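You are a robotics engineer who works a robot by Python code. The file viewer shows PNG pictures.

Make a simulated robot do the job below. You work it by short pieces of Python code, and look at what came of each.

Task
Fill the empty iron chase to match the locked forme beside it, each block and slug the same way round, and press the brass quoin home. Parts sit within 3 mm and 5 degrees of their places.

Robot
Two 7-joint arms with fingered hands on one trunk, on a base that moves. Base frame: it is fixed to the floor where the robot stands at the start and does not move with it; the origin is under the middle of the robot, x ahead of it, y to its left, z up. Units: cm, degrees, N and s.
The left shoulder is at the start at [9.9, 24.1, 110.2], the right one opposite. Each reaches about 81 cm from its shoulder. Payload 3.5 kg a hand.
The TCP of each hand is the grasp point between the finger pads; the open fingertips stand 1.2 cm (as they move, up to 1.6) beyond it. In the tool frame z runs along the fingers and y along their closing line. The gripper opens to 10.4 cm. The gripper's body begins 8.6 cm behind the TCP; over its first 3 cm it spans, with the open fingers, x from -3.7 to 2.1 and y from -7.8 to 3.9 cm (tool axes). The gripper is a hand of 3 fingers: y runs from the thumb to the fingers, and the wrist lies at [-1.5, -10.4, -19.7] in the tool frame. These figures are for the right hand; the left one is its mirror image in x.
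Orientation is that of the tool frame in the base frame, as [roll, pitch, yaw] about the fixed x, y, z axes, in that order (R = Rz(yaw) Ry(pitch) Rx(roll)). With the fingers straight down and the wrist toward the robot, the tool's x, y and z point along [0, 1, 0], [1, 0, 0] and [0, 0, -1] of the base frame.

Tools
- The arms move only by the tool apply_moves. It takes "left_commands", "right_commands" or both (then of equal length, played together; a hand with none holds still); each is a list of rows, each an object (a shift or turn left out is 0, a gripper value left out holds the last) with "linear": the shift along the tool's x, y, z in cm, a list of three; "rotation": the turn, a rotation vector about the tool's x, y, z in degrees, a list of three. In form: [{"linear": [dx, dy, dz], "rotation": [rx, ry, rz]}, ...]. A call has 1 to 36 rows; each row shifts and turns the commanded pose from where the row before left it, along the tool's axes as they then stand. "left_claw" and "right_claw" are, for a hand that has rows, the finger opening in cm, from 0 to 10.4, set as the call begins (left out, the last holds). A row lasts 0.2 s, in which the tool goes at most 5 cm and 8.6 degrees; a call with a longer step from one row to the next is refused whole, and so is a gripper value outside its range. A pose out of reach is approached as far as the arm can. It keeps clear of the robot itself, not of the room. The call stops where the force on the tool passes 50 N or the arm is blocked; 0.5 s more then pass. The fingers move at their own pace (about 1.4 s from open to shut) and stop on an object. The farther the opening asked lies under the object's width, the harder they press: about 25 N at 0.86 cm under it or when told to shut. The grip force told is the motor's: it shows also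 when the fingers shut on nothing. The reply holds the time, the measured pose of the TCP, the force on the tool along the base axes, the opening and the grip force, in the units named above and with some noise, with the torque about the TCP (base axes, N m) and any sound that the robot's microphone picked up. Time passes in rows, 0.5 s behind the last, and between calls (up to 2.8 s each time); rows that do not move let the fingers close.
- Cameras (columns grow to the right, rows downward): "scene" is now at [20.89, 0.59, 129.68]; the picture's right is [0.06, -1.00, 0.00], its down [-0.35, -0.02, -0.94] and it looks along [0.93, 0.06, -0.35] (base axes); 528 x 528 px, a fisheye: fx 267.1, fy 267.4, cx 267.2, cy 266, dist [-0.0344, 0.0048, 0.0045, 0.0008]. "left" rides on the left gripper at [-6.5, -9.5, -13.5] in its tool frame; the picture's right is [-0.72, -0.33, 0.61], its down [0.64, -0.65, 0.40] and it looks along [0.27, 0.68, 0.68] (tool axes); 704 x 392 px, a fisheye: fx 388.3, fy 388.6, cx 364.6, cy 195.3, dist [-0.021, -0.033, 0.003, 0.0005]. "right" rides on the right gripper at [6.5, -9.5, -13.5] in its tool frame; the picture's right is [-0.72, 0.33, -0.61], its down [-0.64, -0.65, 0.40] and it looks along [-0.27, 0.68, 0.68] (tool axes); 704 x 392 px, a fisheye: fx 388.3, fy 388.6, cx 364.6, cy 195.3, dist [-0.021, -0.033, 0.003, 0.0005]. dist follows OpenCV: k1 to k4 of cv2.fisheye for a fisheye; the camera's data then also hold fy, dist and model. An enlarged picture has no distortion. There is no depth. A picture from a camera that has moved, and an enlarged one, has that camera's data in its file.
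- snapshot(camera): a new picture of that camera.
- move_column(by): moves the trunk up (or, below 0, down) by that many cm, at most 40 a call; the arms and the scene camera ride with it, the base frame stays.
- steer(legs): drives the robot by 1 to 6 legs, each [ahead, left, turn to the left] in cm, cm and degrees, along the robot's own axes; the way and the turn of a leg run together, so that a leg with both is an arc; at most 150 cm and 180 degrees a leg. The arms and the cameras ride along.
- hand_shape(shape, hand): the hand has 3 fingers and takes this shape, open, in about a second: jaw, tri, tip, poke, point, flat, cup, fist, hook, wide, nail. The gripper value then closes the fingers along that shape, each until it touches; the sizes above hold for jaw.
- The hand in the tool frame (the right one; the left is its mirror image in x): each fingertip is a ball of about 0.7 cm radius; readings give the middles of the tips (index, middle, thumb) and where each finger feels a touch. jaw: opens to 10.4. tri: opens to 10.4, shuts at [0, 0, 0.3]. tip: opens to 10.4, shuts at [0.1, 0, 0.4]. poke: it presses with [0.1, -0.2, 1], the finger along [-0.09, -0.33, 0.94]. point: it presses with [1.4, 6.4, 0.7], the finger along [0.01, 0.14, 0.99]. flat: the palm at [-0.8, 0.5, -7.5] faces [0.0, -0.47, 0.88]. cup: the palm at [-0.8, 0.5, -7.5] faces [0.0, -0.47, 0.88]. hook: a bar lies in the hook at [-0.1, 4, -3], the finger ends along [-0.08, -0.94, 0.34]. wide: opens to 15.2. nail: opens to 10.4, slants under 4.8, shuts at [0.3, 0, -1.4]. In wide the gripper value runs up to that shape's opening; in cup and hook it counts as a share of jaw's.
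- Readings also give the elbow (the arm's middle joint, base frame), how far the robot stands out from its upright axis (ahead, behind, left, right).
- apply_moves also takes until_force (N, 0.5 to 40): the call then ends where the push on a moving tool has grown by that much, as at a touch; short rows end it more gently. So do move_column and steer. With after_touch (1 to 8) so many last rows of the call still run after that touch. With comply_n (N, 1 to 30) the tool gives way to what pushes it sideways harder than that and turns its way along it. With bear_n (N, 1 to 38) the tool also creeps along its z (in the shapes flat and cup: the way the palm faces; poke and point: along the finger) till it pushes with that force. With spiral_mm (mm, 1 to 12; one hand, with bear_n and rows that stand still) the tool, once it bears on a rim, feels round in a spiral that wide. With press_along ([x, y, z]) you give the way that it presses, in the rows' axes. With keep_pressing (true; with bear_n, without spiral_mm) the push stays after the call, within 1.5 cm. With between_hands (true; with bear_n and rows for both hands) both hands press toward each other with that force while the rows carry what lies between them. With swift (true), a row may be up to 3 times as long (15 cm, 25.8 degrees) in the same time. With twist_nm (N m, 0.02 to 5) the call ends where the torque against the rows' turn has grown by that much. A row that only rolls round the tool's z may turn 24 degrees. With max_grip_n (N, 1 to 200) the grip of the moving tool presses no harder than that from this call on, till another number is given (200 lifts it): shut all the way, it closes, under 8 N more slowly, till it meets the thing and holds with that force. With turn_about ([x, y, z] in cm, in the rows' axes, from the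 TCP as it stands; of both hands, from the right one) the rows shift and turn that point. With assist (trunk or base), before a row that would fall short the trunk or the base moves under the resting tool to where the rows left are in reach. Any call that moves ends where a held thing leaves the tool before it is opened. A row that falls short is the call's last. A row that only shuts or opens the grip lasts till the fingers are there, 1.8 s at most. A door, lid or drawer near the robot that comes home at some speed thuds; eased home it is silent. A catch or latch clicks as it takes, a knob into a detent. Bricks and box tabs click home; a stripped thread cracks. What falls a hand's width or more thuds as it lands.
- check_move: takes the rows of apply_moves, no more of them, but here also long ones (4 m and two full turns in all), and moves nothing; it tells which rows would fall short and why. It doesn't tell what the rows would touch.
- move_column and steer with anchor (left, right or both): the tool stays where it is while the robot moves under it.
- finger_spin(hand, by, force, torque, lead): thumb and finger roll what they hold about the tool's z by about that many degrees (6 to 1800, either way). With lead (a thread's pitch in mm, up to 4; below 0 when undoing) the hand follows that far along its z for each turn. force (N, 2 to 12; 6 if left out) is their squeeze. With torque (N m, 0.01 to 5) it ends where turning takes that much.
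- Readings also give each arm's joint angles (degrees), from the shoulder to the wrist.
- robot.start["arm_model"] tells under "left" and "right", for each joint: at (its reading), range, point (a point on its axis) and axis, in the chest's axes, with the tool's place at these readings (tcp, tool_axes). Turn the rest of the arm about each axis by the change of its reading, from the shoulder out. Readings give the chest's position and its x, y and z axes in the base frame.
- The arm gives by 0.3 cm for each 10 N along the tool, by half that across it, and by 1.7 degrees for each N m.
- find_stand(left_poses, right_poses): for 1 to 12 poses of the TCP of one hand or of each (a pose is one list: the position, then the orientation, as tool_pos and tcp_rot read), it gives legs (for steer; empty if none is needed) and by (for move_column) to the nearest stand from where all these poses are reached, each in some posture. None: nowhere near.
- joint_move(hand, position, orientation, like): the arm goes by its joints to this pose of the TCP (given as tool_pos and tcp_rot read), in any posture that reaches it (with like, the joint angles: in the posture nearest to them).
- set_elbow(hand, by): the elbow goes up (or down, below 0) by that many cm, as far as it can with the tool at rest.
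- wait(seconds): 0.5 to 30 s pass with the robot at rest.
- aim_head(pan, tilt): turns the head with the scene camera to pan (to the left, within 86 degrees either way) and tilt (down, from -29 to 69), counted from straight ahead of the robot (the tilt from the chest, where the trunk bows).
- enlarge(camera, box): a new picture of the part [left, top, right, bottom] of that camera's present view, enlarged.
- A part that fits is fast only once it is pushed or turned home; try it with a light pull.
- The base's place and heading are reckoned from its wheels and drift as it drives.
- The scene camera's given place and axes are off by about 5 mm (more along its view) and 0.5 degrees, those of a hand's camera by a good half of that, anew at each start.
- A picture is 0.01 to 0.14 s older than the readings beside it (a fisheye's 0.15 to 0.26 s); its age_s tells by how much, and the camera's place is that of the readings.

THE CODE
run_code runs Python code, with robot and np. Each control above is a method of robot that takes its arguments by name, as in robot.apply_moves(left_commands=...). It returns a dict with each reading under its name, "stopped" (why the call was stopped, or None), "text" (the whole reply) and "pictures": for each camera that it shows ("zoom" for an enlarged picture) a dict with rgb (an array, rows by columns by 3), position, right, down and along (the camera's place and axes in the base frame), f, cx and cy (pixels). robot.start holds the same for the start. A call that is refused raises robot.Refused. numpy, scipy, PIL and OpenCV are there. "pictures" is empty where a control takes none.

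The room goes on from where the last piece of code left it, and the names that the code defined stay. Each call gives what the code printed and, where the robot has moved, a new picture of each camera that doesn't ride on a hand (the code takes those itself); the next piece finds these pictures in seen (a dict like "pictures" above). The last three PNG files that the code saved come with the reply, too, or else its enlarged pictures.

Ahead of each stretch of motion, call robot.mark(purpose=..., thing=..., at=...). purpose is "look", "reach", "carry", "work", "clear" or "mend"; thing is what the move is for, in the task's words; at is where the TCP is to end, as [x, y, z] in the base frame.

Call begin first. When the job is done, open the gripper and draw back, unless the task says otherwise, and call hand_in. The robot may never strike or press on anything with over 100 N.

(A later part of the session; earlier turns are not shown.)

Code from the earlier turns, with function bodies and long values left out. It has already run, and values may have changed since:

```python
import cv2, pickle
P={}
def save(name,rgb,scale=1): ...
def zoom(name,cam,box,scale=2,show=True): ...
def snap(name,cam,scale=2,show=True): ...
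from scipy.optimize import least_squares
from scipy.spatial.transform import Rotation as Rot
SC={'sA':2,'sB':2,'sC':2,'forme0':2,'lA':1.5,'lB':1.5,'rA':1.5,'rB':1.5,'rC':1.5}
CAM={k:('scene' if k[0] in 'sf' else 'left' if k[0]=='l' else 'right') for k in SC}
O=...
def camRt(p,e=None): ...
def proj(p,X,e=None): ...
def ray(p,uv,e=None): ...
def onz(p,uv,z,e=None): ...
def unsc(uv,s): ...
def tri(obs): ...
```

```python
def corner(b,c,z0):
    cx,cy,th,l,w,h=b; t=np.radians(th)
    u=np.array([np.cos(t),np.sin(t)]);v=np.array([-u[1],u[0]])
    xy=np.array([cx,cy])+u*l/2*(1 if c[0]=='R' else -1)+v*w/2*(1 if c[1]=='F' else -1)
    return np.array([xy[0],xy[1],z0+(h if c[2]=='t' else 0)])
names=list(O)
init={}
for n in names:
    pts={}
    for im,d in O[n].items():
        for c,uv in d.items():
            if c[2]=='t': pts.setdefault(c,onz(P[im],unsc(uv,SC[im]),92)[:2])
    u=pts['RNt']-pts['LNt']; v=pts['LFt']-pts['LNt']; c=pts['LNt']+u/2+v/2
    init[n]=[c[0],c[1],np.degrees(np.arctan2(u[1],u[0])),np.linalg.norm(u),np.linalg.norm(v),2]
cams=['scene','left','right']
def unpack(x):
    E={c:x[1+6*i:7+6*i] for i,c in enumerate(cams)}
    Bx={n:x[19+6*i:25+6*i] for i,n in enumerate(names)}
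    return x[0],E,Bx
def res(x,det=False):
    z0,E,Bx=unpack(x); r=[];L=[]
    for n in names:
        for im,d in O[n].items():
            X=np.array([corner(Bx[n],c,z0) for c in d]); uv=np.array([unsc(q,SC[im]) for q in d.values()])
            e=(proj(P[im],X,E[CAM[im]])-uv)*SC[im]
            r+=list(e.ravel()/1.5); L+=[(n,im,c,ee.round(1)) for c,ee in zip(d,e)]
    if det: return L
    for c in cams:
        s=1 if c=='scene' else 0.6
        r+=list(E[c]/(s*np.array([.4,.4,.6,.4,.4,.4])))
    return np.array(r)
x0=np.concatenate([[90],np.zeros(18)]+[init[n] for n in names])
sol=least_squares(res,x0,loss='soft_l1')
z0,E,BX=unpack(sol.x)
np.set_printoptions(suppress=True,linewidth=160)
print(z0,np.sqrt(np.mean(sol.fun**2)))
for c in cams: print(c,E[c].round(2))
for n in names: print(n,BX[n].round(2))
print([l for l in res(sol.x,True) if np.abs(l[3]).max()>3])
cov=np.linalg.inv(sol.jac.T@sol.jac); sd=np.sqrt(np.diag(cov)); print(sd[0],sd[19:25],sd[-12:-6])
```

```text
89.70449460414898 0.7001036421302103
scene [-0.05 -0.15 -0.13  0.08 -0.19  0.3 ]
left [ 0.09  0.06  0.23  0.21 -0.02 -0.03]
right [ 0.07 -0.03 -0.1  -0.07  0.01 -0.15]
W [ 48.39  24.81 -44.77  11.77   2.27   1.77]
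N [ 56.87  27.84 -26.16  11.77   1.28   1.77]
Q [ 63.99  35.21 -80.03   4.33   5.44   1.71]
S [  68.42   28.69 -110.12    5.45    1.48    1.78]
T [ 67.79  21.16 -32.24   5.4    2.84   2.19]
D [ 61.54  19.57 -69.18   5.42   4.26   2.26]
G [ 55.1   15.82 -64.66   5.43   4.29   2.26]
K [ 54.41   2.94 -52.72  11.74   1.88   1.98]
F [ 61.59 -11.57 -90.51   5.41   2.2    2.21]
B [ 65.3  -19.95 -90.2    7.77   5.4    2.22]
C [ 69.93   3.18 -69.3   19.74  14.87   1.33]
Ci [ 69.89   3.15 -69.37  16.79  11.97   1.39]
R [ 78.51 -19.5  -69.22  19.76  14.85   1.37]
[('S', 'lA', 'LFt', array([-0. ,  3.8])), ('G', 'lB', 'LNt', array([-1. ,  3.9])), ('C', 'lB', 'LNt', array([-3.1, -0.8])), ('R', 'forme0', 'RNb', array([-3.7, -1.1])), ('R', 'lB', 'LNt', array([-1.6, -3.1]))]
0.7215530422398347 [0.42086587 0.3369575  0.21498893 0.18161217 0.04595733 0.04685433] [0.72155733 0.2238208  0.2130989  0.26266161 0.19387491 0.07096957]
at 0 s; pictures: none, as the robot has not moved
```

```python
def loc(b,xy):
    t=np.radians(b[2]);u=np.array([np.cos(t),np.sin(t)]);v=np.array([-u[1],u[0]]);d=np.array(xy[:2])-b[:2];return np.array([d@u,d@v])
def glob(b,uv):
    t=np.radians(b[2]);u=np.array([np.cos(t),np.sin(t)]);v=np.array([-u[1],u[0]]);return b[:2]+u*uv[0]+v*uv[1]
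def triE(obs):
    A=np.zeros((3,3));b=np.zeros(3)
    for im,uv in obs:
        t,d=ray(P[im],unsc(uv,SC[im]),E[CAM[im]]); M=np.eye(3)-np.outer(d,d);A+=M;b+=M@t
    return np.linalg.solve(A,b)
for n,ob in dict(WLF=[('forme0',(102,328)),('rC',(495,136)),('lB',(385,173))],WLN=[('forme0',(328,581)),('rC',(451,477)),('lB',(679,142))],
   WRN=[('forme0',(410,566)),('rC',(528,511)),('lB',(712,91))],BLF=[('forme0',(176,304)),('rC',(572,167)),('lB',(412,121))],BLN=[('forme0',(330,459)),('rC',(553,385)),('lB',(603,92))],
   floor=[('sB',(703,225)),('lB',(300,339)),('rB',(932,523))]).items():
    X=triE(ob);print(n,loc(BX['R'],X).round(2),(X[2]-z0).round(2))
def rect(im,b,z,U=(-11,11),V=(-9,9),s=45,e=None):
    us=np.arange(U[0],U[1],1/s);vs=np.arange(V[1],V[0],-1/s);uu,vv=np.meshgrid(us,vs)
    t=np.radians(b[2]);X=np.stack([b[0]+uu*np.cos(t)-vv*np.sin(t),b[1]+uu*np.sin(t)+vv*np.cos(t),np.full_like(uu,z)],-1).reshape(-1,3)
    m=proj(P[im],X,e if e is not None else E[CAM[im]]).reshape(uu.shape+(2,)).astype(np.float32)
    out=cv2.remap(np.ascontiguousarray(P[im]['rgb']).astype(np.uint8),m[...,0],m[...,1],cv2.INTER_CUBIC)
    for k in range(int(np.ceil(U[0])),int(U[1])+1):
        x=int(round((k-U[0])*s));cv2.line(out,(x,0),(x,10),(255,0,0),1);cv2.putText(out,str(k),(x-6,24),0,0.4,(255,0,0),1)
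    for k in range(int(np.ceil(V[0])),int(V[1])+1):
        y=int(round((V[1]-k)*s));cv2.line(out,(0,y),(10,y),(255,0,0),1);cv2.putText(out,str(k),(12,y+4),0,0.4,(255,0,0),1)
    return out
save('r1',rect('forme0',BX['R'],z0+2.55));save('r2',rect('forme0',BX['R'],z0+2.1))
for n,h,pts in [('W',2.1,[(102,328),(328,581),(410,566)]),('S',2.1,[(412,566),(597,524)]),('N',2.1,[(599,523),(643,513)]),('Q',2.1,[(645,513),(820,475)]),('K',2.3,[(822,471),(882,456),(596,236),(545,245)]),
 ('B',2.55,[(176,304),(340,275),(330,459),(502,424)]),('F',2.55,[(378,514),(559,474)]),('G',2.55,[(384,268),(538,240),(476,345),(627,312)]),('T',2.55,[(538,404),(705,370)])]:
    print(n,[loc(BX['R'],onz(P['forme0'],unsc(q,2),z0+h,E['scene'])).round(2) for q in pts])
```

```text
WLF [-8.36  5.79] 2.19
WLN [-8.45 -5.98] 2.22
WRN [-6.03 -5.87] 2.11
BLF [-5.99  5.81] 2.58
BLN [-5.97 -2.08] 2.65
floor [-15.84   5.96] 0.43
W [array([-8.28,  5.95]), array([-8.32, -5.77]), array([-6.06, -5.86])]
S [array([-6.01, -5.88]), array([-0.53, -5.82])]
N [array([-0.45, -5.8 ]), array([ 0.9 , -5.78])]
Q [array([ 0.95, -5.8 ]), array([ 6.43, -5.79])]
K [array([ 6.37, -5.88]), array([ 8.38, -5.81]), array([8.57, 5.89]), array([6.72, 5.9 ])]
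B [array([-5.99,  5.85]), array([-0.53,  5.85]), array([-5.89, -1.98]), array([-0.61, -1.96])]
F [array([-6.02, -4.35]), array([-0.57, -4.27])]
G [array([0.95, 5.82]), array([6.4 , 5.86]), array([1.05, 1.49]), array([6.3 , 1.69])]
T [array([ 0.9 , -1.46]), array([ 6.39, -1.43])]
at 0 s; pictures: r1.png, r2.png
```

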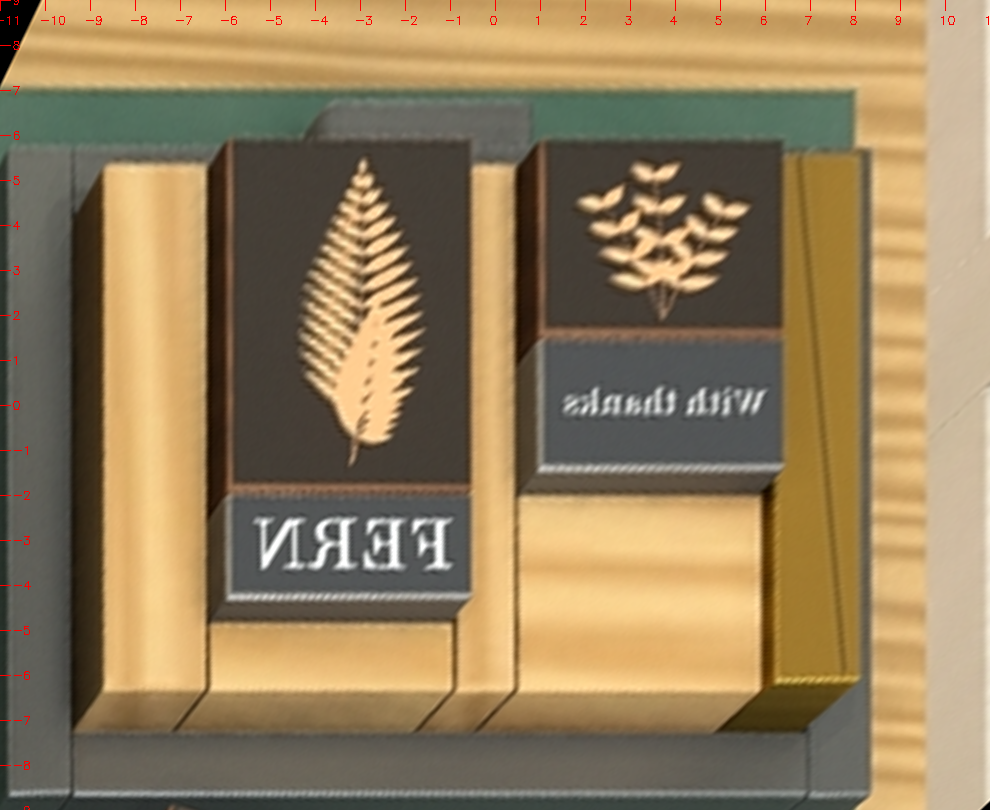

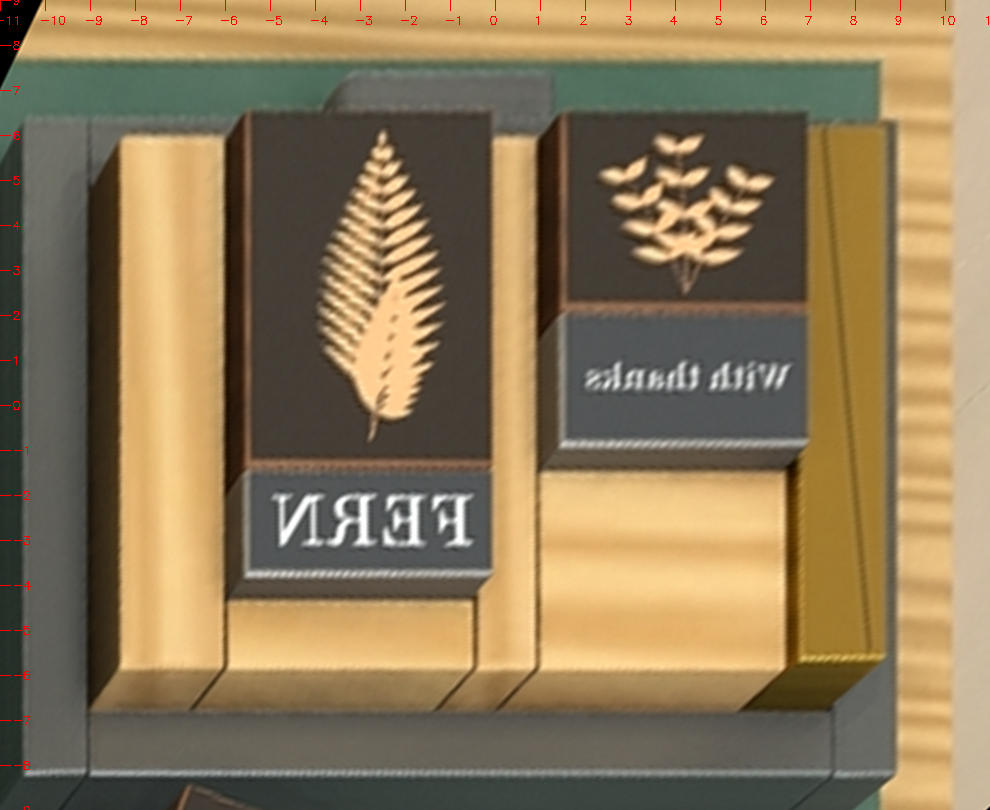

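```python
S0=robot.start['pictures']['scene']
def ray(p,uv,e=None):
    R,t=camRt(p,e)
    if p.get('model')=='fisheye':
        a=np.array([(uv[0]-p['cx'])/p['f'],(uv[1]-p['cy'])/p['fy']]);td=np.linalg.norm(a);th=td;k=p['dist']
        for _ in range(20): th=td/(1+k[0]*th**2+k[1]*th**4+k[2]*th**6+k[3]*th**8)
        d=np.array([*(a/td*np.sin(th)),np.cos(th)])@R
    else: d=np.array([(uv[0]-p['cx'])/p['f'],(uv[1]-p['cy'])/p['f'],1])@R
    return t,d/np.linalg.norm(d)
C=BX['Ci']
for nm,uv,z in [('tab NL',(95,451),88.7),('tab NR',(441,364),88.7),('tab mid',(280,430),88.7),('tab FL',(129,304),88.7),('tab FR',(341,284),88.7),('brush',(186,491),2),('brush2',(247,488),2),('safe',(255,484),0),('safe',(326,464),0),('cab',(42,323),90),('cabfloor',(98,500),0)]:
    X=onz(S0,uv,z,E['scene']);print(nm,X.round(1),loc(C,X).round(1))
print('robot',loc(C,[0,0]))
for n in names: print(n,loc(C,BX[n][:2]).round(1))
AM=robot.start['arm_model']
def fk(h,q):
    m=AM[h];R=np.eye(3);t=np.zeros(3);pts=[]
    for i in range(7):
        a=np.array(m['axis'][i]);a=a/np.linalg.norm(a);p=np.array(m['point'][i])
        pts.append(R@p+t)
        Ri=Rot.from_rotvec(a*np.radians(q[i]-m['at'][i])).as_matrix()
        t=t+R@(p-Ri@p);R=R@Ri
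    return R@np.array(m['tcp'])+t,R@np.array(m['tool_axes']).T,pts
p,R,pts=fk('left',AM['left']['at']);print(np.linalg.norm(pts[3]-pts[1]),np.linalg.norm(pts[5]-pts[3]))
print(np.linalg.norm(fk('left',[0,0,0,2,0,0,0])[2][5]-pts[1]))
import time
```

```text
tab NL [36.1 31.5 88.7] [-38.4 -21.7]
tab NR [ 63.9 -40.6  88.7] [ 38.9 -21. ]
tab mid [48.5 -0.2 88.7] [ -4.4 -21.2]
tab FL [89.7 51.9 88.7] [-38.7  35.7]
tab FR [112.8 -22.4  88.7] [39.1 31.1]
brush [61.7 40.   2. ] [-37.4   5.3]
brush2 [68.7 12.1  2. ] [-8.8  2. ]
safe [72.1  8.7  0. ] [-4.4  4.1]
safe [ 84.6 -26.1   0. ] [32.6  3.5]
cab [67.9 77.5 90. ] [-70.3  24.3]
cabfloor [41.2 82.4  0. ] [-84.3   1.1]
robot [-21.67333546 -66.51671612]
W [-27.8 -12.5]
N [-27.7  -3.5]
Q [-32.1   5.8]
S [-24.4   7.6]
T [-17.6   4.4]
D [-18.3  -2. ]
G [-17.1  -9.4]
K [ -5.3 -14.6]
F [ 10.9 -13. ]
B [ 20.  -12.4]
C [-0.  0.]
Ci [0. 0.]
R [24.2  0.1]
30.29549471456111 27.988728088285836
58.091073426971185
at 0 s; pictures: none, as the robot has not moved
```

```python
def Rtool(psi,tiltx=0,tilty=0):
    s=np.radians(psi);y=np.array([np.cos(s),np.sin(s),0]);z=np.array([0,0,-1.]);x=np.cross(y,z)
    return np.stack([x,y,z],1)@Rot.from_euler('xy',[tiltx,tilty],degrees=True).as_matrix()
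def Rz(a): return Rot.from_euler('z',a,degrees=True).as_matrix()
def rv(a,th):
    K=np.array([[0,-a[2],a[1]],[a[2],0,-a[0]],[-a[1],a[0],0]]);return np.eye(3)+np.sin(th)*K+(1-np.cos(th))*K@K
AX={h:[np.array(a)/np.linalg.norm(a) for a in AM[h]['axis']] for h in AM};PT={h:np.array(AM[h]['point']) for h in AM}
def fkJ(h,q):
    m=AM[h];R=np.eye(3);t=np.zeros(3);pts=[];ax=[]
    for i in range(7):
        a=AX[h][i];p=PT[h][i];pts.append(R@p+t);ax.append(R@a)
        Ri=rv(a,np.radians(q[i]-m['at'][i]));t=t+R@(p-Ri@p);R=R@Ri
    p=R@np.array(m['tcp'])+t;pts=np.array(pts);ax=np.array(ax)
    return p,R@np.array(m['tool_axes']).T,pts,np.vstack([np.cross(ax,p-pts).T,ax.T*20])
def ik(h,p,R,q0,n=80):
    rg=np.array(AM[h]['range']);mid=rg.mean(1);half=(rg[:,1]-rg[:,0])/2;q=np.array(q0,float)
    for it in range(n):
        pp,RR,pts,J=fkJ(h,q);e=np.concatenate([p-pp,20*Rot.from_matrix(R@RR.T).as_rotvec()])
        Ji=J.T@np.linalg.inv(J@J.T+0.3*np.eye(6));g=-((q-mid)/half)**5*0.25*(it<n-10)
        dq=Ji@e+(np.eye(7)-Ji@J)@g;mx=np.abs(dq).max()
        if mx>0.3:dq*=0.3/mx
        q=np.clip(q+np.degrees(dq),rg[:,0],rg[:,1])
    return q,np.linalg.norm(e),np.min(np.minimum(q-rg[:,0],rg[:,1]-q)),pts
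CH=np.array(robot.start['chest position']);CR=np.array(robot.start['chest axes']).T
# table-frame poses: (u,v,psi relative to v axis)
def tp(n): return loc(C,BX[n][:2])
A=C[2]+90
jobs=[('left','W',*tp('W'),-44.8-A),('left','Wp',-7.2,0,0),('left','N',*tp('N'),-26.2-A),('left','Np',2,0,0),('left','K',*tp('K'),-52.7-A),('left','Kp',7.4,0,0),
('left','S',*tp('S'),-20.1-A),('left','Sp',-1,-3,0),('left','Q',*tp('Q'),-80-A),('left','Q2',*tp('Q'),100-A),('left','Qp',4,-2,0),('left','G',*tp('G'),-64.7-A),('left','Gp',4,3.7,-90),
('left','Tw',*tp('T'),-122.2-A),('left','Tl',*tp('T'),-212.2-A),('left','Tl2',*tp('T'),-32.2-A),('left','Tp2',4,0,90),('right','Tl',*tp('T'),-32.2-A),('right','Tp',4,0,90),
('right','F',*tp('F'),89.5-A),('right','Fp',-1,-2,90),('right','B',*tp('B'),-0.2-A),('right','Bp',-1,2,90),('right','Bv',*tp('B'),-90.2-A),('right','Bvp',-3,2,0),('left','F',*tp('F'),-90.5-A),('left','B',*tp('B'),-90.2-A)]
def evalstand(ub,vb,hd=0,dz=0,pr=True):
    out=[]
    for h,nm,u,v,psi in jobs:
        p=Rz(-hd)@np.array([v-vb,-(u-ub),91.5-dz]);R=Rtool(psi-hd)
        q,e,m,pts=ik(h,CR.T@(p-CH),CR.T@R,AM[h]['at'])
        out.append((h[0]+nm,round(e,1),round(m)))
        if pr: print(h,nm,round(psi),q.round(),round(e,1),round(m),(CR@pts[3]+CH).round())
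    return out
evalstand(-3,-50)
for st in [(-3,-53),(-3,-47),(-7,-50),(0,-50)]: print(st,evalstand(*st,pr=False))
```

```text
left W -65 [ 78.  87. -62. 136. 103. -58. -20.] 0.0 8 [ 14.  54. 110.]
left Wp 0 [112.  24. -97. 118.  59. -86.  97.] 0.0 26 [ 38.  33. 114.]
left N -47 [ 82.  74. -64. 125.  87. -61.   3.] 0.0 19 [ 20.  52. 107.]
left Np 0 [113.   6. -98. 104.  62. -86. 101.] 0.0 29 [ 40.  24. 115.]
left K -73 [ 94.  38. -78. 137.  73. -66.  28.] 0.0 7 [ 35.  40. 107.]
left Kp 0 [112.  -4. -97.  92.  63. -87.  99.] 0.0 19 [ 39.  19. 115.]
left S -41 [ 88.  54. -68. 102.  80. -65.   5.] 0.0 42 [ 29.  47. 106.]
left Sp 0 [ 116.   11. -100.  115.   63.  -87.  107.] 0.0 28 [ 39.  27. 117.]
left Q -101 [ 93.  48. -70.  67. 116. -93. -79.] 0.0 22 [ 32.  45. 107.]
left Q2 79 [ 121.   37. -113.   97.   77. -103.  135.] 0.0 12 [ 35.  40. 117.]
left Qp 0 [115.   2. -99. 104.  64. -87. 105.] 0.0 25 [ 40.  22. 116.]
left G -85 [ 84.  58. -65. 126.  99. -68. -21.] 0.0 18 [ 27.  48. 105.]
left Gp -90 [ 92.   9. -71.  74.  93. -71. -29.] 0.0 32 [ 40.  26. 106.]
left Tw -143 [ 101.   22.  -83.   56.  121. -105. -103.] 0.0 10 [ 39.  33. 109.]
left Tl -233 [ 122.    2. -127.   61.  122. -108.  172.] 0.3 0 [ 39.  23. 119.]
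left Tl2 -53 [ 89.  48. -69. 106.  82. -65.   3.] 0.0 38 [ 32.  45. 106.]
left Tp2 90 [ 113.  -23. -108.   41.   98. -115.  154.] 5.1 0 [ 36.  10. 114.]
right Tl -53 [ 107.  -23.  -94.   42.   66. -109.  121.] 17.4 0 [ 37. -10. 112.]
right Tp 90 [ 88.  35. -68.  99.  99. -73. -31.] 0.0 42 [ 35. -39. 105.]
right F 69 [ 84.  64. -66. 141.  85. -64.   8.] 0.0 3 [ 25. -50. 106.]
right Fp 90 [ 89.  30. -71. 101.  94. -70. -22.] 0.0 43 [ 37. -37. 105.]
right B -21 [ 116.   62.  -99.  144.   61. -101.  114.] 8.0 0 [ 26. -49. 113.]
right Bp 90 [ 90.  26. -69.  90.  96. -72. -30.] 0.0 43 [ 38. -35. 105.]
right Bv -111 [ 157.    8. -147.  125.  130.  -71.  172.] 2.3 0 [ 30. -27. 133.]
right Bvp 0 [112.  15. -97. 108.  60. -85.  96.] 0.0 30 [ 39. -29. 114.]
left F -111 [ 93.   3. -78.  96.  95. -67. -21.] 0.0 26 [ 40.  23. 106.]
left B -111 [ 96. -15. -80.  73.  96. -65. -27.] 0.0 8 [ 38.  14. 107.]
(-3, -53) [('lW', np.float64(0.0), 14), ('lWp', np.float64(0.0), 30), ('lN', np.float64(0.0), 26), ('lNp', np.float64(0.0), 29), ('lK', np.float64(0.0), 13), ('lKp', np.float64(0.0), 19), ('lS', np.float64(0.0), 50), ('lSp', np.float64(0.0), 29), ('lQ', np.float64(0.0), 18), ('lQ2', np.float64(0.0), 13), ('lQp', np.float64(0.0), 25), ('lG', np.float64(0.0), 25), ('lGp', np.float64(0.0), 28), ('lTw', np.float64(0.0), 5), ('lTl', np.float64(0.0), 0), ('lTl2', np.float64(0.0), 46), ('lTp2', np.float64(7.9), 0), ('rTl', np.float64(22.8), 0), ('rTp', np.float64(0.0), 41), ('rF', np.float64(0.0), 9), ('rFp', np.float64(0.0), 43), ('rB', np.float64(3.9), 0), ('rBp', np.float64(0.0), 41), ('rBv', np.float64(1.1), 0), ('rBvp', np.float64(0.0), 31), ('lF', np.float64(0.0), 25), ('lB', np.float64(0.0), 7)]
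(-3, -47) [('lW', np.float64(0.0), 2), ('lWp', np.float64(0.0), 20), ('lN', np.float64(0.0), 12), ('lNp', np.float64(0.0), 28), ('lK', np.float64(0.0), 1), ('lKp', np.float64(0.0), 18), ('lS', np.float64(0.0), 34), ('lSp', np.float64(0.0), 24), ('lQ', np.float64(0.0), 24), ('lQ2', np.float64(0.0), 11), ('lQp', np.float64(0.0), 23), ('lG', np.float64(0.0), 11), ('lGp', np.float64(0.0), 35), ('lTw', np.float64(0.0), 14), ('lTl', np.float64(0.8), 0), ('lTl2', np.float64(0.0), 30), ('lTp2', np.float64(2.6), 0), ('rTl', np.float64(11.2), 0), ('rTp', np.float64(0.0), 37), ('rF', np.float64(2.6), 0), ('rFp', np.float64(0.0), 35), ('rB', np.float64(12.3), 0), ('rBp', np.float64(0.0), 44), ('rBv', np.float64(3.2), 0), ('rBvp', np.float64(0.0), 28), ('lF', np.float64(0.0), 26), ('lB', np.float64(0.0), 9)]
(-7, -50) [('lW', np.float64(0.0), 5), ('lWp', np.float64(0.0), 29), ('lN', np.float64(0.0), 17), ('lNp', np.float64(0.0), 21), ('lK', np.float64(0.0), 11), ('lKp', np.float64(0.0), 11), ('lS', np.float64(0.0), 42), ('lSp', np.float64(0.0), 26), ('lQ', np.float64(0.0), 24), ('lQ2', np.float64(0.0), 12), ('lQp', np.float64(0.0), 17), ('lG', np.float64(0.0), 18), ('lGp', np.float64(0.0), 25), ('lTw', np.float64(0.0), 11), ('lTl', np.float64(0.4), 0), ('lTl2', np.float64(0.0), 38), ('lTp2', np.float64(9.3), 0), ('rTl', np.float64(4.7), 0), ('rTp', np.float64(0.0), 41), ('rF', np.float64(0.0), 4), ('rFp', np.float64(0.0), 40), ('rB', np.float64(8.6), 0), ('rBp', np.float64(0.0), 42), ('rBv', np.float64(2.5), 0), ('rBvp', np.float64(0.0), 30), ('lF', np.float64(0.0), 18), ('lB', np.float64(0.7), 0)]
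(0, -50) [('lW', np.float64(0.0), 11), ('lWp', np.float64(0.0), 22), ('lN', np.float64(0.0), 21), ('lNp', np.float64(0.0), 29), ('lK', np.float64(0.0), 4), ('lKp', np.float64(0.0), 24), ('lS', np.float64(0.0), 44), ('lSp', np.float64(0.0), 25), ('lQ', np.float64(0.0), 19), ('lQ2', np.float64(0.0), 11), ('lQp', np.float64(0.0), 28), ('lG', np.float64(0.0), 18), ('lGp', np.float64(0.0), 37), ('lTw', np.float64(0.0), 9), ('lTl', np.float64(0.1), 0), ('lTl2', np.float64(0.0), 38), ('lTp2', np.float64(0.0), 1), ('rTl', np.float64(23.4), 0), ('rTp', np.float64(0.0), 43), ('rF', np.float64(0.0), 3), ('rFp', np.float64(0.0), 45), ('rB', np.float64(6.9), 0), ('rBp', np.float64(0.0), 44), ('rBv', np.float64(1.1), 0), ('rBvp', np.float64(0.0), 30), ('lF', np.float64(0.0), 31), ('lB', np.float64(0.0), 14)]
at 0 s; pictures: none, as the robot has not moved
```

```python
jobs=[('left','W',*tp('W'),-44.8-A),('left','Wp',-7.2,0,0),('left','N',*tp('N'),-26.2-A),('left','Np',3,0,0),('left','K',*tp('K'),-52.7-A),('left','Kp',9,0,0),
('left','S',*tp('S'),-20.1-A),('left','Sp',-2,-3,0),('left','Q',*tp('Q'),-80-A),('left','Qp',5.5,-2,0),('left','G',*tp('G'),-64.7-A),('left','Gp',5.5,7.5,-90),
('left','Tw',*tp('T'),-122.2-A),('left','Tp',5.5,3,0),
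('right','F',*tp('F'),-0.5-A),('right','Fp',-2,0,0),('right','B',*tp('B'),-0.2-A),('right','Bp',-1,6,90),('right','K',*tp('K'),127.3-A),('right','K2',*tp('K'),-52.7-A)]
for st in [(-3,-55,0),(-3,-57,0),(-6,-55,0),(-6,-55,-5),(-9,-55,-8),(-3,-54,5),(-9,-54,0),(0,-56,0),(-3,-52,0,5),(-3,-54,0,5)]:
    print(st,' '.join(f"{a}:{m if e<0.2 else -e}" for a,e,m in evalstand(*st,pr=False)))
```

```text
(-3, -55, 0) lW:18 lWp:31 lN:31 lNp:27 lK:17 lKp:15 lS:50 lSp:30 lQ:16 lQp:22 lG:30 lGp:6 lTw:-0.7 lTp:21 rF:4 rFp:31 rB:-1.2 rBp:35 rK:36 rK2:4
(-3, -57, 0) lW:23 lWp:32 lN:36 lNp:26 lK:22 lKp:14 lS:49 lSp:31 lQ:10 lQp:22 lG:35 lGp:-1.8 lTw:-2.1 lTp:19 rF:8 rFp:32 rB:2 rBp:30 rK:41 rK2:7
(-6, -55, 0) lW:16 lWp:31 lN:29 lNp:21 lK:20 lKp:9 lS:50 lSp:30 lQ:18 lQp:16 lG:30 lGp:-1.4 lTw:-0.8 lTp:15 rF:1 rFp:31 rB:-1.5 rBp:36 rK:33 rK2:4
(-6, -55, -5) lW:12 lWp:29 lN:25 lNp:28 lK:15 lKp:16 lS:50 lSp:28 lQ:20 lQp:23 lG:25 lGp:17 lTw:5 lTp:23 rF:6 rFp:33 rB:2 rBp:29 rK:39 rK2:7
(-9, -55, -8) lW:8 lWp:28 lN:21 lNp:27 lK:15 lKp:15 lS:46 lSp:27 lQ:23 lQp:22 lG:22 lGp:17 lTw:8 lTp:21 rF:7 rFp:34 rB:5 rBp:25 rK:40 rK2:8
(-3, -54, 5) lW:20 lWp:33 lN:33 lNp:20 lK:20 lKp:8 lS:49 lSp:30 lQ:14 lQp:16 lG:33 lGp:-2.3 lTw:-1.4 lTp:13 rF:-1.8 rFp:29 rB:-5.5 rBp:39 rK:28 rK2:0
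(-9, -54, 0) lW:12 lWp:31 lN:26 lNp:15 lK:21 lKp:2 lS:50 lSp:25 lQ:22 lQp:11 lG:28 lGp:-1.7 lTw:-0.4 lTp:9 rF:-2.2 rFp:31 rB:-2.7 rBp:35 rK:28 rK2:2
(0, -56, 0) lW:23 lWp:32 lN:36 lNp:31 lK:17 lKp:21 lS:49 lSp:30 lQ:9 lQp:28 lG:33 lGp:9 lTw:-1.3 lTp:26 rF:9 rFp:31 rB:2 rBp:28 rK:41 rK2:2
(-3, -52, 0, 5) lW:12 lWp:29 lN:24 lNp:27 lK:11 lKp:16 lS:49 lSp:27 lQ:23 lQp:22 lG:23 lGp:20 lTw:10 lTp:22 rF:-0.7 rFp:29 rB:-5.0 rBp:40 rK:30 rK2:-0.7
(-3, -54, 0, 5) lW:17 lWp:31 lN:29 lNp:27 lK:15 lKp:15 lS:54 lSp:28 lQ:20 lQp:22 lG:28 lGp:13 lTw:5 lTp:21 rF:3 rFp:30 rB:-2.2 rBp:37 rK:34 rK2:-0.3
at 0 s; pictures: none, as the robot has not moved
```

```python
jobs=[j for j in jobs if not (j[0]=='right' and j[1] in('K','K2'))]
R_=[]
for hd in (-8,-12,-16,-20):
  for vb in (-53,-55):
    for ub in (-6,-10,-14):
        o=evalstand(ub,vb,hd,pr=False); sc=min(m if e<0.2 else -e for a,e,m in o);R_.append((sc,(ub,vb,hd),o))
for sc,st,o in sorted(R_,key=lambda r:-r[0])[:6]: print(sc,st,' '.join(f"{a}:{m if e<0.2 else -e}" for a,e,m in o))
```

```text
5 (-6, -55, -8) lW:10 lWp:28 lN:22 lNp:29 lK:12 lKp:21 lS:47 lSp:27 lQ:21 lQp:28 lG:22 lGp:25 lTw:8 lTp:27 rF:9 rFp:34 rB:5 rBp:21
5 (-10, -55, -8) lW:8 lWp:28 lN:21 lNp:25 lK:16 lKp:13 lS:46 lSp:27 lQ:24 lQp:20 lG:23 lGp:14 lTw:8 lTp:19 rF:6 rFp:34 rB:5 rBp:27
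5 (-10, -55, -12) lW:5 lWp:27 lN:17 lNp:28 lK:12 lKp:19 lS:42 lSp:26 lQ:25 lQp:26 lG:19 lGp:26 lTw:11 lTp:26 rF:10 rFp:35 rB:9 rBp:13
4 (-6, -53, -12) lW:4 lWp:23 lN:15 lNp:27 lK:4 lKp:27 lS:37 lSp:25 lQ:24 lQp:26 lG:14 lGp:38 lTw:13 lTp:28 rF:9 rFp:29 rB:5 rBp:17
3 (-14, -55, -12) lW:3 lWp:27 lN:16 lNp:23 lK:17 lKp:10 lS:42 lSp:26 lQ:27 lQp:18 lG:20 lGp:13 lTw:11 lTp:17 rF:8 rFp:37 rB:11 rBp:19
1 (-6, -53, -8) lW:6 lWp:27 lN:18 lNp:28 lK:8 lKp:21 lS:41 lSp:26 lQ:23 lQp:27 lG:17 lGp:29 lTw:11 lTp:28 rF:5 rFp:33 rB:1 rBp:27
at 0 s; pictures: none, as the robot has not moved
```

```python
tgt=glob(C,(-8,-55.5));th=A-9
al=(Rz(-th/2)@np.array([*tgt,0]))[:2];print(tgt,th,al)
robot.mark(purpose='reach',thing='wide wooden furniture',at=[48.4,24.8,91.5])
r=robot.steer(legs=[[float(al[0]),float(al[1]),float(th)]]);print(r['text'])
robot.mark(purpose='look',thing='iron chase and parts',at=[float(v) for v in r['left_tool_pos']])
r=robot.aim_head(pan=6,tilt=48);print(r['text'])
```

```text
[15.12742841 -8.91566299] 11.627476810171515 [ 14.14650899 -10.40213537]
time: 1.8
left_tool_pos: [48.0, 25.0, 119.57]
left_tcp_rot: [180.0, 0.1, 101.8]
left_contact_force: [0.3, 0.4, 0.9]
left_wrist_torque: [0.01, 0.05, 0.07]
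left_opening: 10.37
left_grasp_force: 0.1
left_shape: jaw
left_fingertips: [[-0.66, 5.75, 0.27], [1.09, 5.92, 0.32], [-0.03, -5.98, 0.16]]
left_joint angles: [133.7, 58.6, -57.9, 118.0, 100.4, -115.2, 60.9]
left_elbow: [29.06, 43.72, 120.76]
right_tool_pos: [56.03, -10.88, 119.63]
right_tcp_rot: [-180.0, 0.0, 101.9]
right_contact_force: [0.9, -0.1, 0.7]
right_wrist_torque: [0.01, 0.02, 0.0]
right_opening: 10.34
right_grasp_force: 0.1
right_shape: jaw
right_fingertips: [[0.59, 5.78, 0.31], [-1.04, 5.82, 0.43], [0.01, -5.94, 0.25]]
right_joint angles: [135.9, 29.0, -62.2, 112.7, 97.2, -115.2, 84.4]
right_elbow: [53.9, -38.26, 126.56]
trunk travel left (down, up): [-20.0, 55.4]
robot x, y, heading: [15.14, -9.17, 11.8]
stands out: [47.3, 24.0, 55.9, 43.5]
chest position: [22.89, -7.36, 110.6]
chest axes: [[0.9546, 0.1987, -0.2217], [-0.2037, 0.979, 0.0001], [0.2171, 0.0451, 0.9751]]
head pan, tilt: [3.5, 20.5]
time: 3.1
left_tool_pos: [47.99, 24.98, 119.6]
left_tcp_rot: [180.0, 0.1, 101.8]
left_contact_force: [-0.6, -0.6, 0.0]
left_wrist_torque: [0.01, -0.02, -0.01]
left_opening: 10.37
left_grasp_force: 0.0
left_shape: jaw
left_fingertips: [[-0.66, 5.75, 0.27], [1.09, 5.92, 0.32], [-0.03, -5.98, 0.16]]
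left_joint angles: [133.7, 58.6, -57.9, 118.0, 100.4, -115.2, 60.9]
left_elbow: [29.06, 43.72, 120.76]
right_tool_pos: [56.03, -10.9, 119.66]
right_tcp_rot: [-180.0, 0.0, 101.9]
right_contact_force: [0.1, 0.4, 0.2]
right_wrist_torque: [0.01, 0.01, 0.0]
right_opening: 10.34
right_grasp_force: 0.0
right_shape: jaw
right_fingertips: [[0.59, 5.78, 0.31], [-1.04, 5.82, 0.43], [0.01, -5.94, 0.25]]
right_joint angles: [135.9, 29.1, -62.2, 112.7, 97.2, -115.2, 84.4]
right_elbow: [54.31, -37.99, 126.41]
trunk travel left (down, up): [-20.0, 55.4]
robot x, y, heading: [15.19, -9.2, 11.8]
stands out: [47.2, 24.0, 55.9, 43.4]
chest position: [22.9, -7.38, 110.6]
chest axes: [[0.9547, 0.199, -0.2213], [-0.204, 0.979, 0.0], [0.2167, 0.0452, 0.9752]]
head pan, tilt: [5.9, 48.0]
at 3 s; pictures: scene
```

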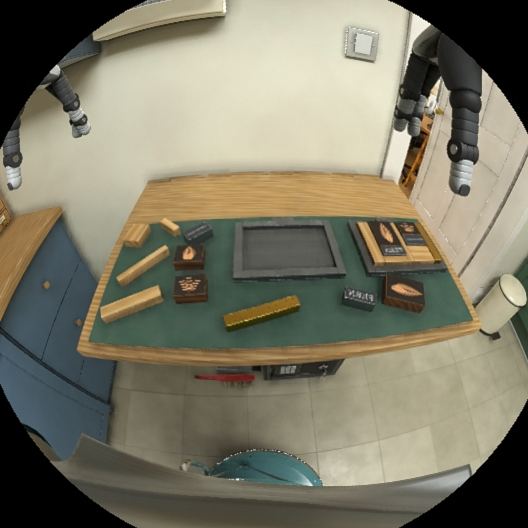

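```python
RD={}
def Z(name,cam,box,show=False,scale=1.5):
    rr=robot.enlarge(camera=cam,box=[int(round(b)) for b in box]);z=rr['pictures']['zoom'];P[name]=z;CAM[name]=cam;RD[name]=rr
    if show: save(name,z['rgb'],scale)
    return z
def SN(name,cam,show=False,scale=1.5):
    rr=robot.snapshot(camera=cam);z=rr['pictures'][cam];P[name]=z;CAM[name]=cam;RD[name]=rr
    if show: save(name,z['rgb'],scale)
    return z
Z('s1a','scene',[95,205,215,325]);Z('s1b','scene',[220,205,355,340]);Z('s1c','scene',[335,205,455,325])
SN('L1','left',True);SN('R1','right',True);SN('S1','scene')
print(RD['s1a'].keys()); print(RD['s1a']['text'])
save('s1b',P['s1b']['rgb'],2)
```

```text
dict_keys(['stopped', 'text', '3.37 times; it has an f, cx and cy of its own', 'pictures'])
3.37 times; it has an f, cx and cy of its own
at 3 s; pictures: L1.png, R1.png, s1b.png
```

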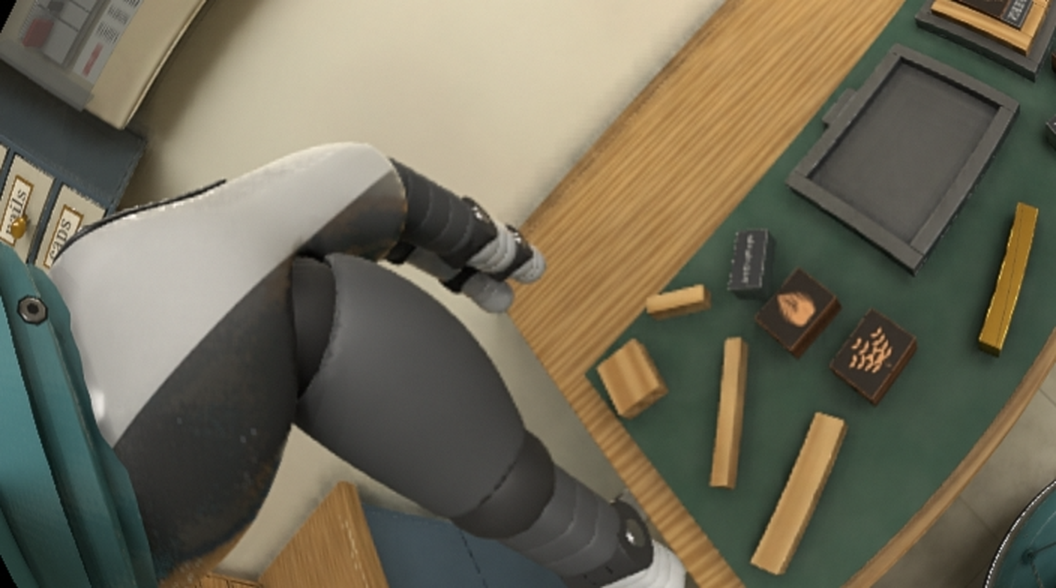

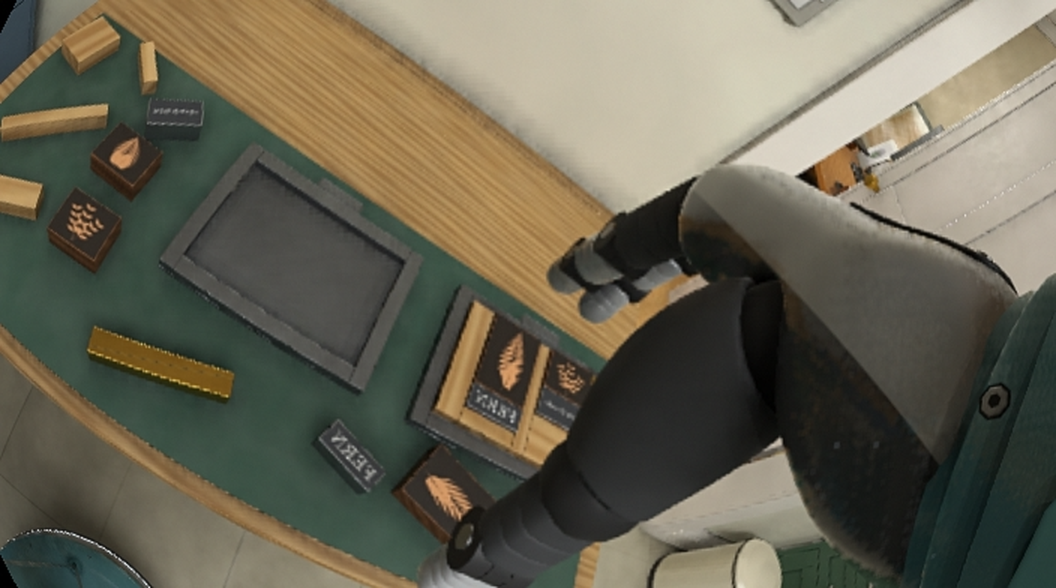

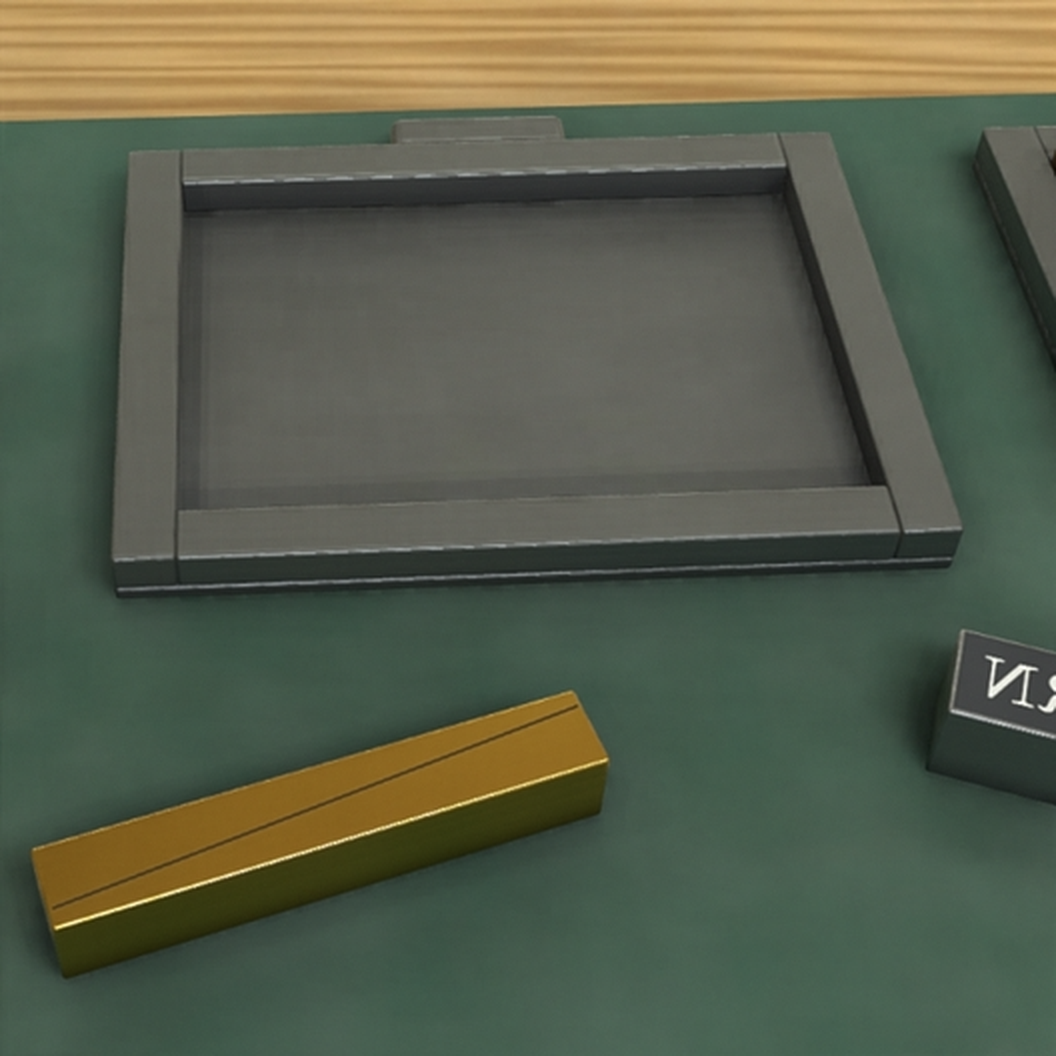

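```python
Z('l1a','left',[385,140,625,380]);Z('l1b','left',[520,20,700,200]);Z('l1c','left',[540,110,700,270])
Z('r1a','right',[20,20,180,180]);Z('r1b','right',[100,85,290,275]);Z('r1c','right',[200,180,410,390])
for k in ('s1a','s1b','s1c','S1','l1a','l1b','L1'): print(k,P[k]['position'],P[k]['along'],P[k]['f'])
lib=r'''
import numpy as np, cv2
from scipy.ndimage import map_coordinates, gaussian_filter, gaussian_filter1d
from scipy.optimize import least_squares
from scipy.spatial.transform import Rotation as Rot
def boxframe(b):
    # b: cx,cy,th,l,w,h,zb[,rx,ry]
    R=Rot.from_euler('z',b[2],degrees=True).as_matrix()
    if len(b)>7: R=R@Rot.from_euler('xy',b[7:9],degrees=True).as_matrix()
    return np.array([b[0],b[1],b[6]+b[5]/2]),R,np.array(b[3:6])/2
def hit(b,t,X,sh=0.06):
    c,R,hs=boxframe(b);o=(t-c)@R;d=(X-t)@R;hs=hs+sh
    with np.errstate(divide='ignore',invalid='ignore'):
        a=(-hs-o)/d;bb=(hs-o)/d
    tn=np.minimum(a,bb).max(1);tf=np.maximum(a,bb).min(1)
    return (tn<tf)&(tn<1-0.25/np.linalg.norm(d,axis=1))&(tf>0)
def edges(b,t,inner=False,step=0.3):
    c,R,hs=boxframe(b);o=(t-c)@R;out=[]
    for ax in range(3):
        i,j=[k for k in range(3) if k!=ax]
        for si in(-1,1):
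            for sj in(-1,1):
                vi=si*o[i]>hs[i];vj=sj*o[j]>hs[j]
                if inner:
                    if ax==2 or sj<0: continue
                    kind=1 if vi else 0
                else:
                    if not(vi or vj): continue
                    kind=0 if (vi and vj) else 1
                n=max(2,int((2*hs[ax]-0.5)/step));s=np.linspace(-1,1,n)*(hs[ax]-0.25)/hs[ax]
                L=np.zeros((n,3));L[:,ax]=s;L[:,i]=si;L[:,j]=sj
                out.append((ax,L,kind))
    return out
def edgepts(b,L,ax,kind,t,rb,inner=False):
    c,R,hs=boxframe(b);X=L*hs
    S=np.sign(L);S[np.arange(len(L)),ax]=0
    if inner: S=S*np.array([-1,-1,1])
    D=np.eye(3)[ax];o=(t-c)@R
    n=np.cross(D,X-o);n/=np.linalg.norm(n,axis=1)[:,None];n*=np.sign((n*S).sum(1))[:,None]
    n=np.where(kind[:,None]==1,n,S/np.sqrt(2))
    X=X-rb*S+rb*n
    return c+X@R.T,D@R.T
'''
exec(lib)
STAND={k:0 for k in SC}
# model
M={n:np.array([*BX[n],z0]) for n in names}
RB={n:0.04 for n in names}
FLO={}
def imf(k):
    if k not in FLO: FLO[k]=gaussian_filter(np.sqrt(np.asarray(P[k]['rgb'],float)/255),(0.6,0.6,0))
    return FLO[k]
VP={}   # per view correction (6, camera frame)
BE=np.zeros(3) # stand-0 offset
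def view(k,E_=None,BE_=None,vp=None):
    p=dict(P[k]);E_=E if E_ is None else E_;BE_=BE if BE_ is None else BE_
    e=E_[CAM[k]]+(VP.get(k,0) if vp is None else vp)
    R,t=camRt(p,e)
    if STAND.get(k,1)==0:
        Q=Rz(BE_[2]);t=Q@t+np.array([BE_[0],BE_[1],0]);R=R@Q.T
    p.update(position=t,right=R[0],down=R[1],along=R[2]);return p
def measure(k,objs,rad,Mx=None,occ=None,mask=None,thr=0.012):
    Mx=M if Mx is None else Mx;p=view(k);t=p['position'];I=imf(k);H,W_=I.shape[:2];out={}
    for n in objs:
        rows=[]
        for ax,L,kind in edges(Mx[n],t,n=='Ci'):
            m=len(L);axs=np.full(m,ax);kd=np.full(m,kind)
            X,D=edgepts(Mx[n],L,axs,kd,t,RB[n],n=='Ci')
            if (((X-t)@p['along'])<3).any(): continue
            uv=proj(p,X);d=proj(p,X+0.05*D)-uv;d/=np.linalg.norm(d,axis=1)[:,None];nn=np.stack([-d[:,1],d[:,0]],1)
            ok=(uv[:,0]>rad+4)&(uv[:,0]<W_-rad-5)&(uv[:,1]>rad+4)&(uv[:,1]<H-rad-5)
            for o in (occ or Mx):
                if o!=n and o not in('Ci','C'): ok&=~hit(Mx[o],t,X)
            if mask is not None: ok&=~mask(p,X)
            if not ok.any(): continue
            s=np.arange(-rad-1,rad+1.01,0.25);pr=0
            for a in(-2,-1,0,1,2):
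                q=uv[:,None,:]+a*d[:,None,:]+s[None,:,None]*nn[:,None,:]
                pr=pr+np.stack([map_coordinates(I[...,c],[q[...,1],q[...,0]],order=1,mode='nearest') for c in range(3)],-1)/5
            g=np.linalg.norm(gaussian_filter1d(pr,2,axis=1,order=1),axis=2)*4
            gw=g*np.exp(-0.5*(s/(rad*1.2))**2);j=gw[:,4:-4].argmax(1)+4
            for i in np.where(ok)[0]:
                jj=j[i]
                while 0<jj<len(s)-1 and max(g[i,jj-1],g[i,jj+1])>g[i,jj]: jj+=1 if g[i,jj+1]>g[i,jj-1] else -1
                if jj<=2 or jj>=len(s)-3 or g[i,jj]<thr: continue
                a,b,c=g[i,jj-1:jj+2];ss=s[jj]+0.25*0.5*(a-c)/(a-2*b+c-1e-12)
                rows.append([*L[i],ax,kind,*(uv[i]+ss*nn[i]),*nn[i],(1 if kind else 0.35)*min(1,g[i,jj]/0.04)])
        if rows: out[n]=np.array(rows)
    return out
def eres(p,n,b,rows,rb=None):
    X,_=edgepts(b,rows[:,:3],rows[:,3].astype(int),rows[:,4],p['position'],RB[n] if rb is None else rb,n=='Ci')
    return ((proj(p,X)-rows[:,5:7])*rows[:,7:9]).sum(1)*rows[:,9]
def overlay(k,objs=None,Mx=None,scale=1.5,name=None,meas=None):
    Mx=M if Mx is None else Mx;p=view(k);im=cv2.resize(np.asarray(P[k]['rgb']).astype(np.uint8),None,fx=scale,fy=scale,interpolation=cv2.INTER_CUBIC)
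    for n in objs or Mx:
        for ax,L,kind in edges(Mx[n],p['position'],n=='Ci'):
            X,D=edgepts(Mx[n],L,np.full(len(L),ax),np.full(len(L),kind),p['position'],RB[n],n=='Ci')
            if (((X-p['position'])@p['along'])<3).any(): continue
            for q in (proj(p,X)+.5)*scale-.5:
                if np.abs(q).max()<5000: cv2.circle(im,(int(round(q[0]*16)),int(round(q[1]*16))),20,(255,0,255),-1,cv2.LINE_AA,4)
    save(name or k+'_o',im)
overlay('s1a',scale=2);overlay('l1a');overlay('r1b')
```

```text
s1a [ 33.91  -4.14 125.35] [ 0.6378  0.2036 -0.7428] 900.7
s1b [ 33.91  -4.14 125.35] [ 0.6378  0.2036 -0.7428] 978.5
s1c [ 33.91  -4.14 125.35] [ 0.6378  0.2036 -0.7428] 838.3
S1 [ 33.91  -4.14 125.35] [ 0.6378  0.2036 -0.7428] 267.1
l1a [ 40.04  16.84 132.9 ] [ 0.6146  0.4021 -0.6786] 807.3
l1b [ 40.04  16.84 132.9 ] [ 0.6146  0.4021 -0.6786] 666.3
L1 [ 40.04  16.84 132.9 ] [ 0.6146  0.4021 -0.6786] 388.3
at 3 s; pictures: s1a_o.png, l1a_o.png, r1b_o.png
```

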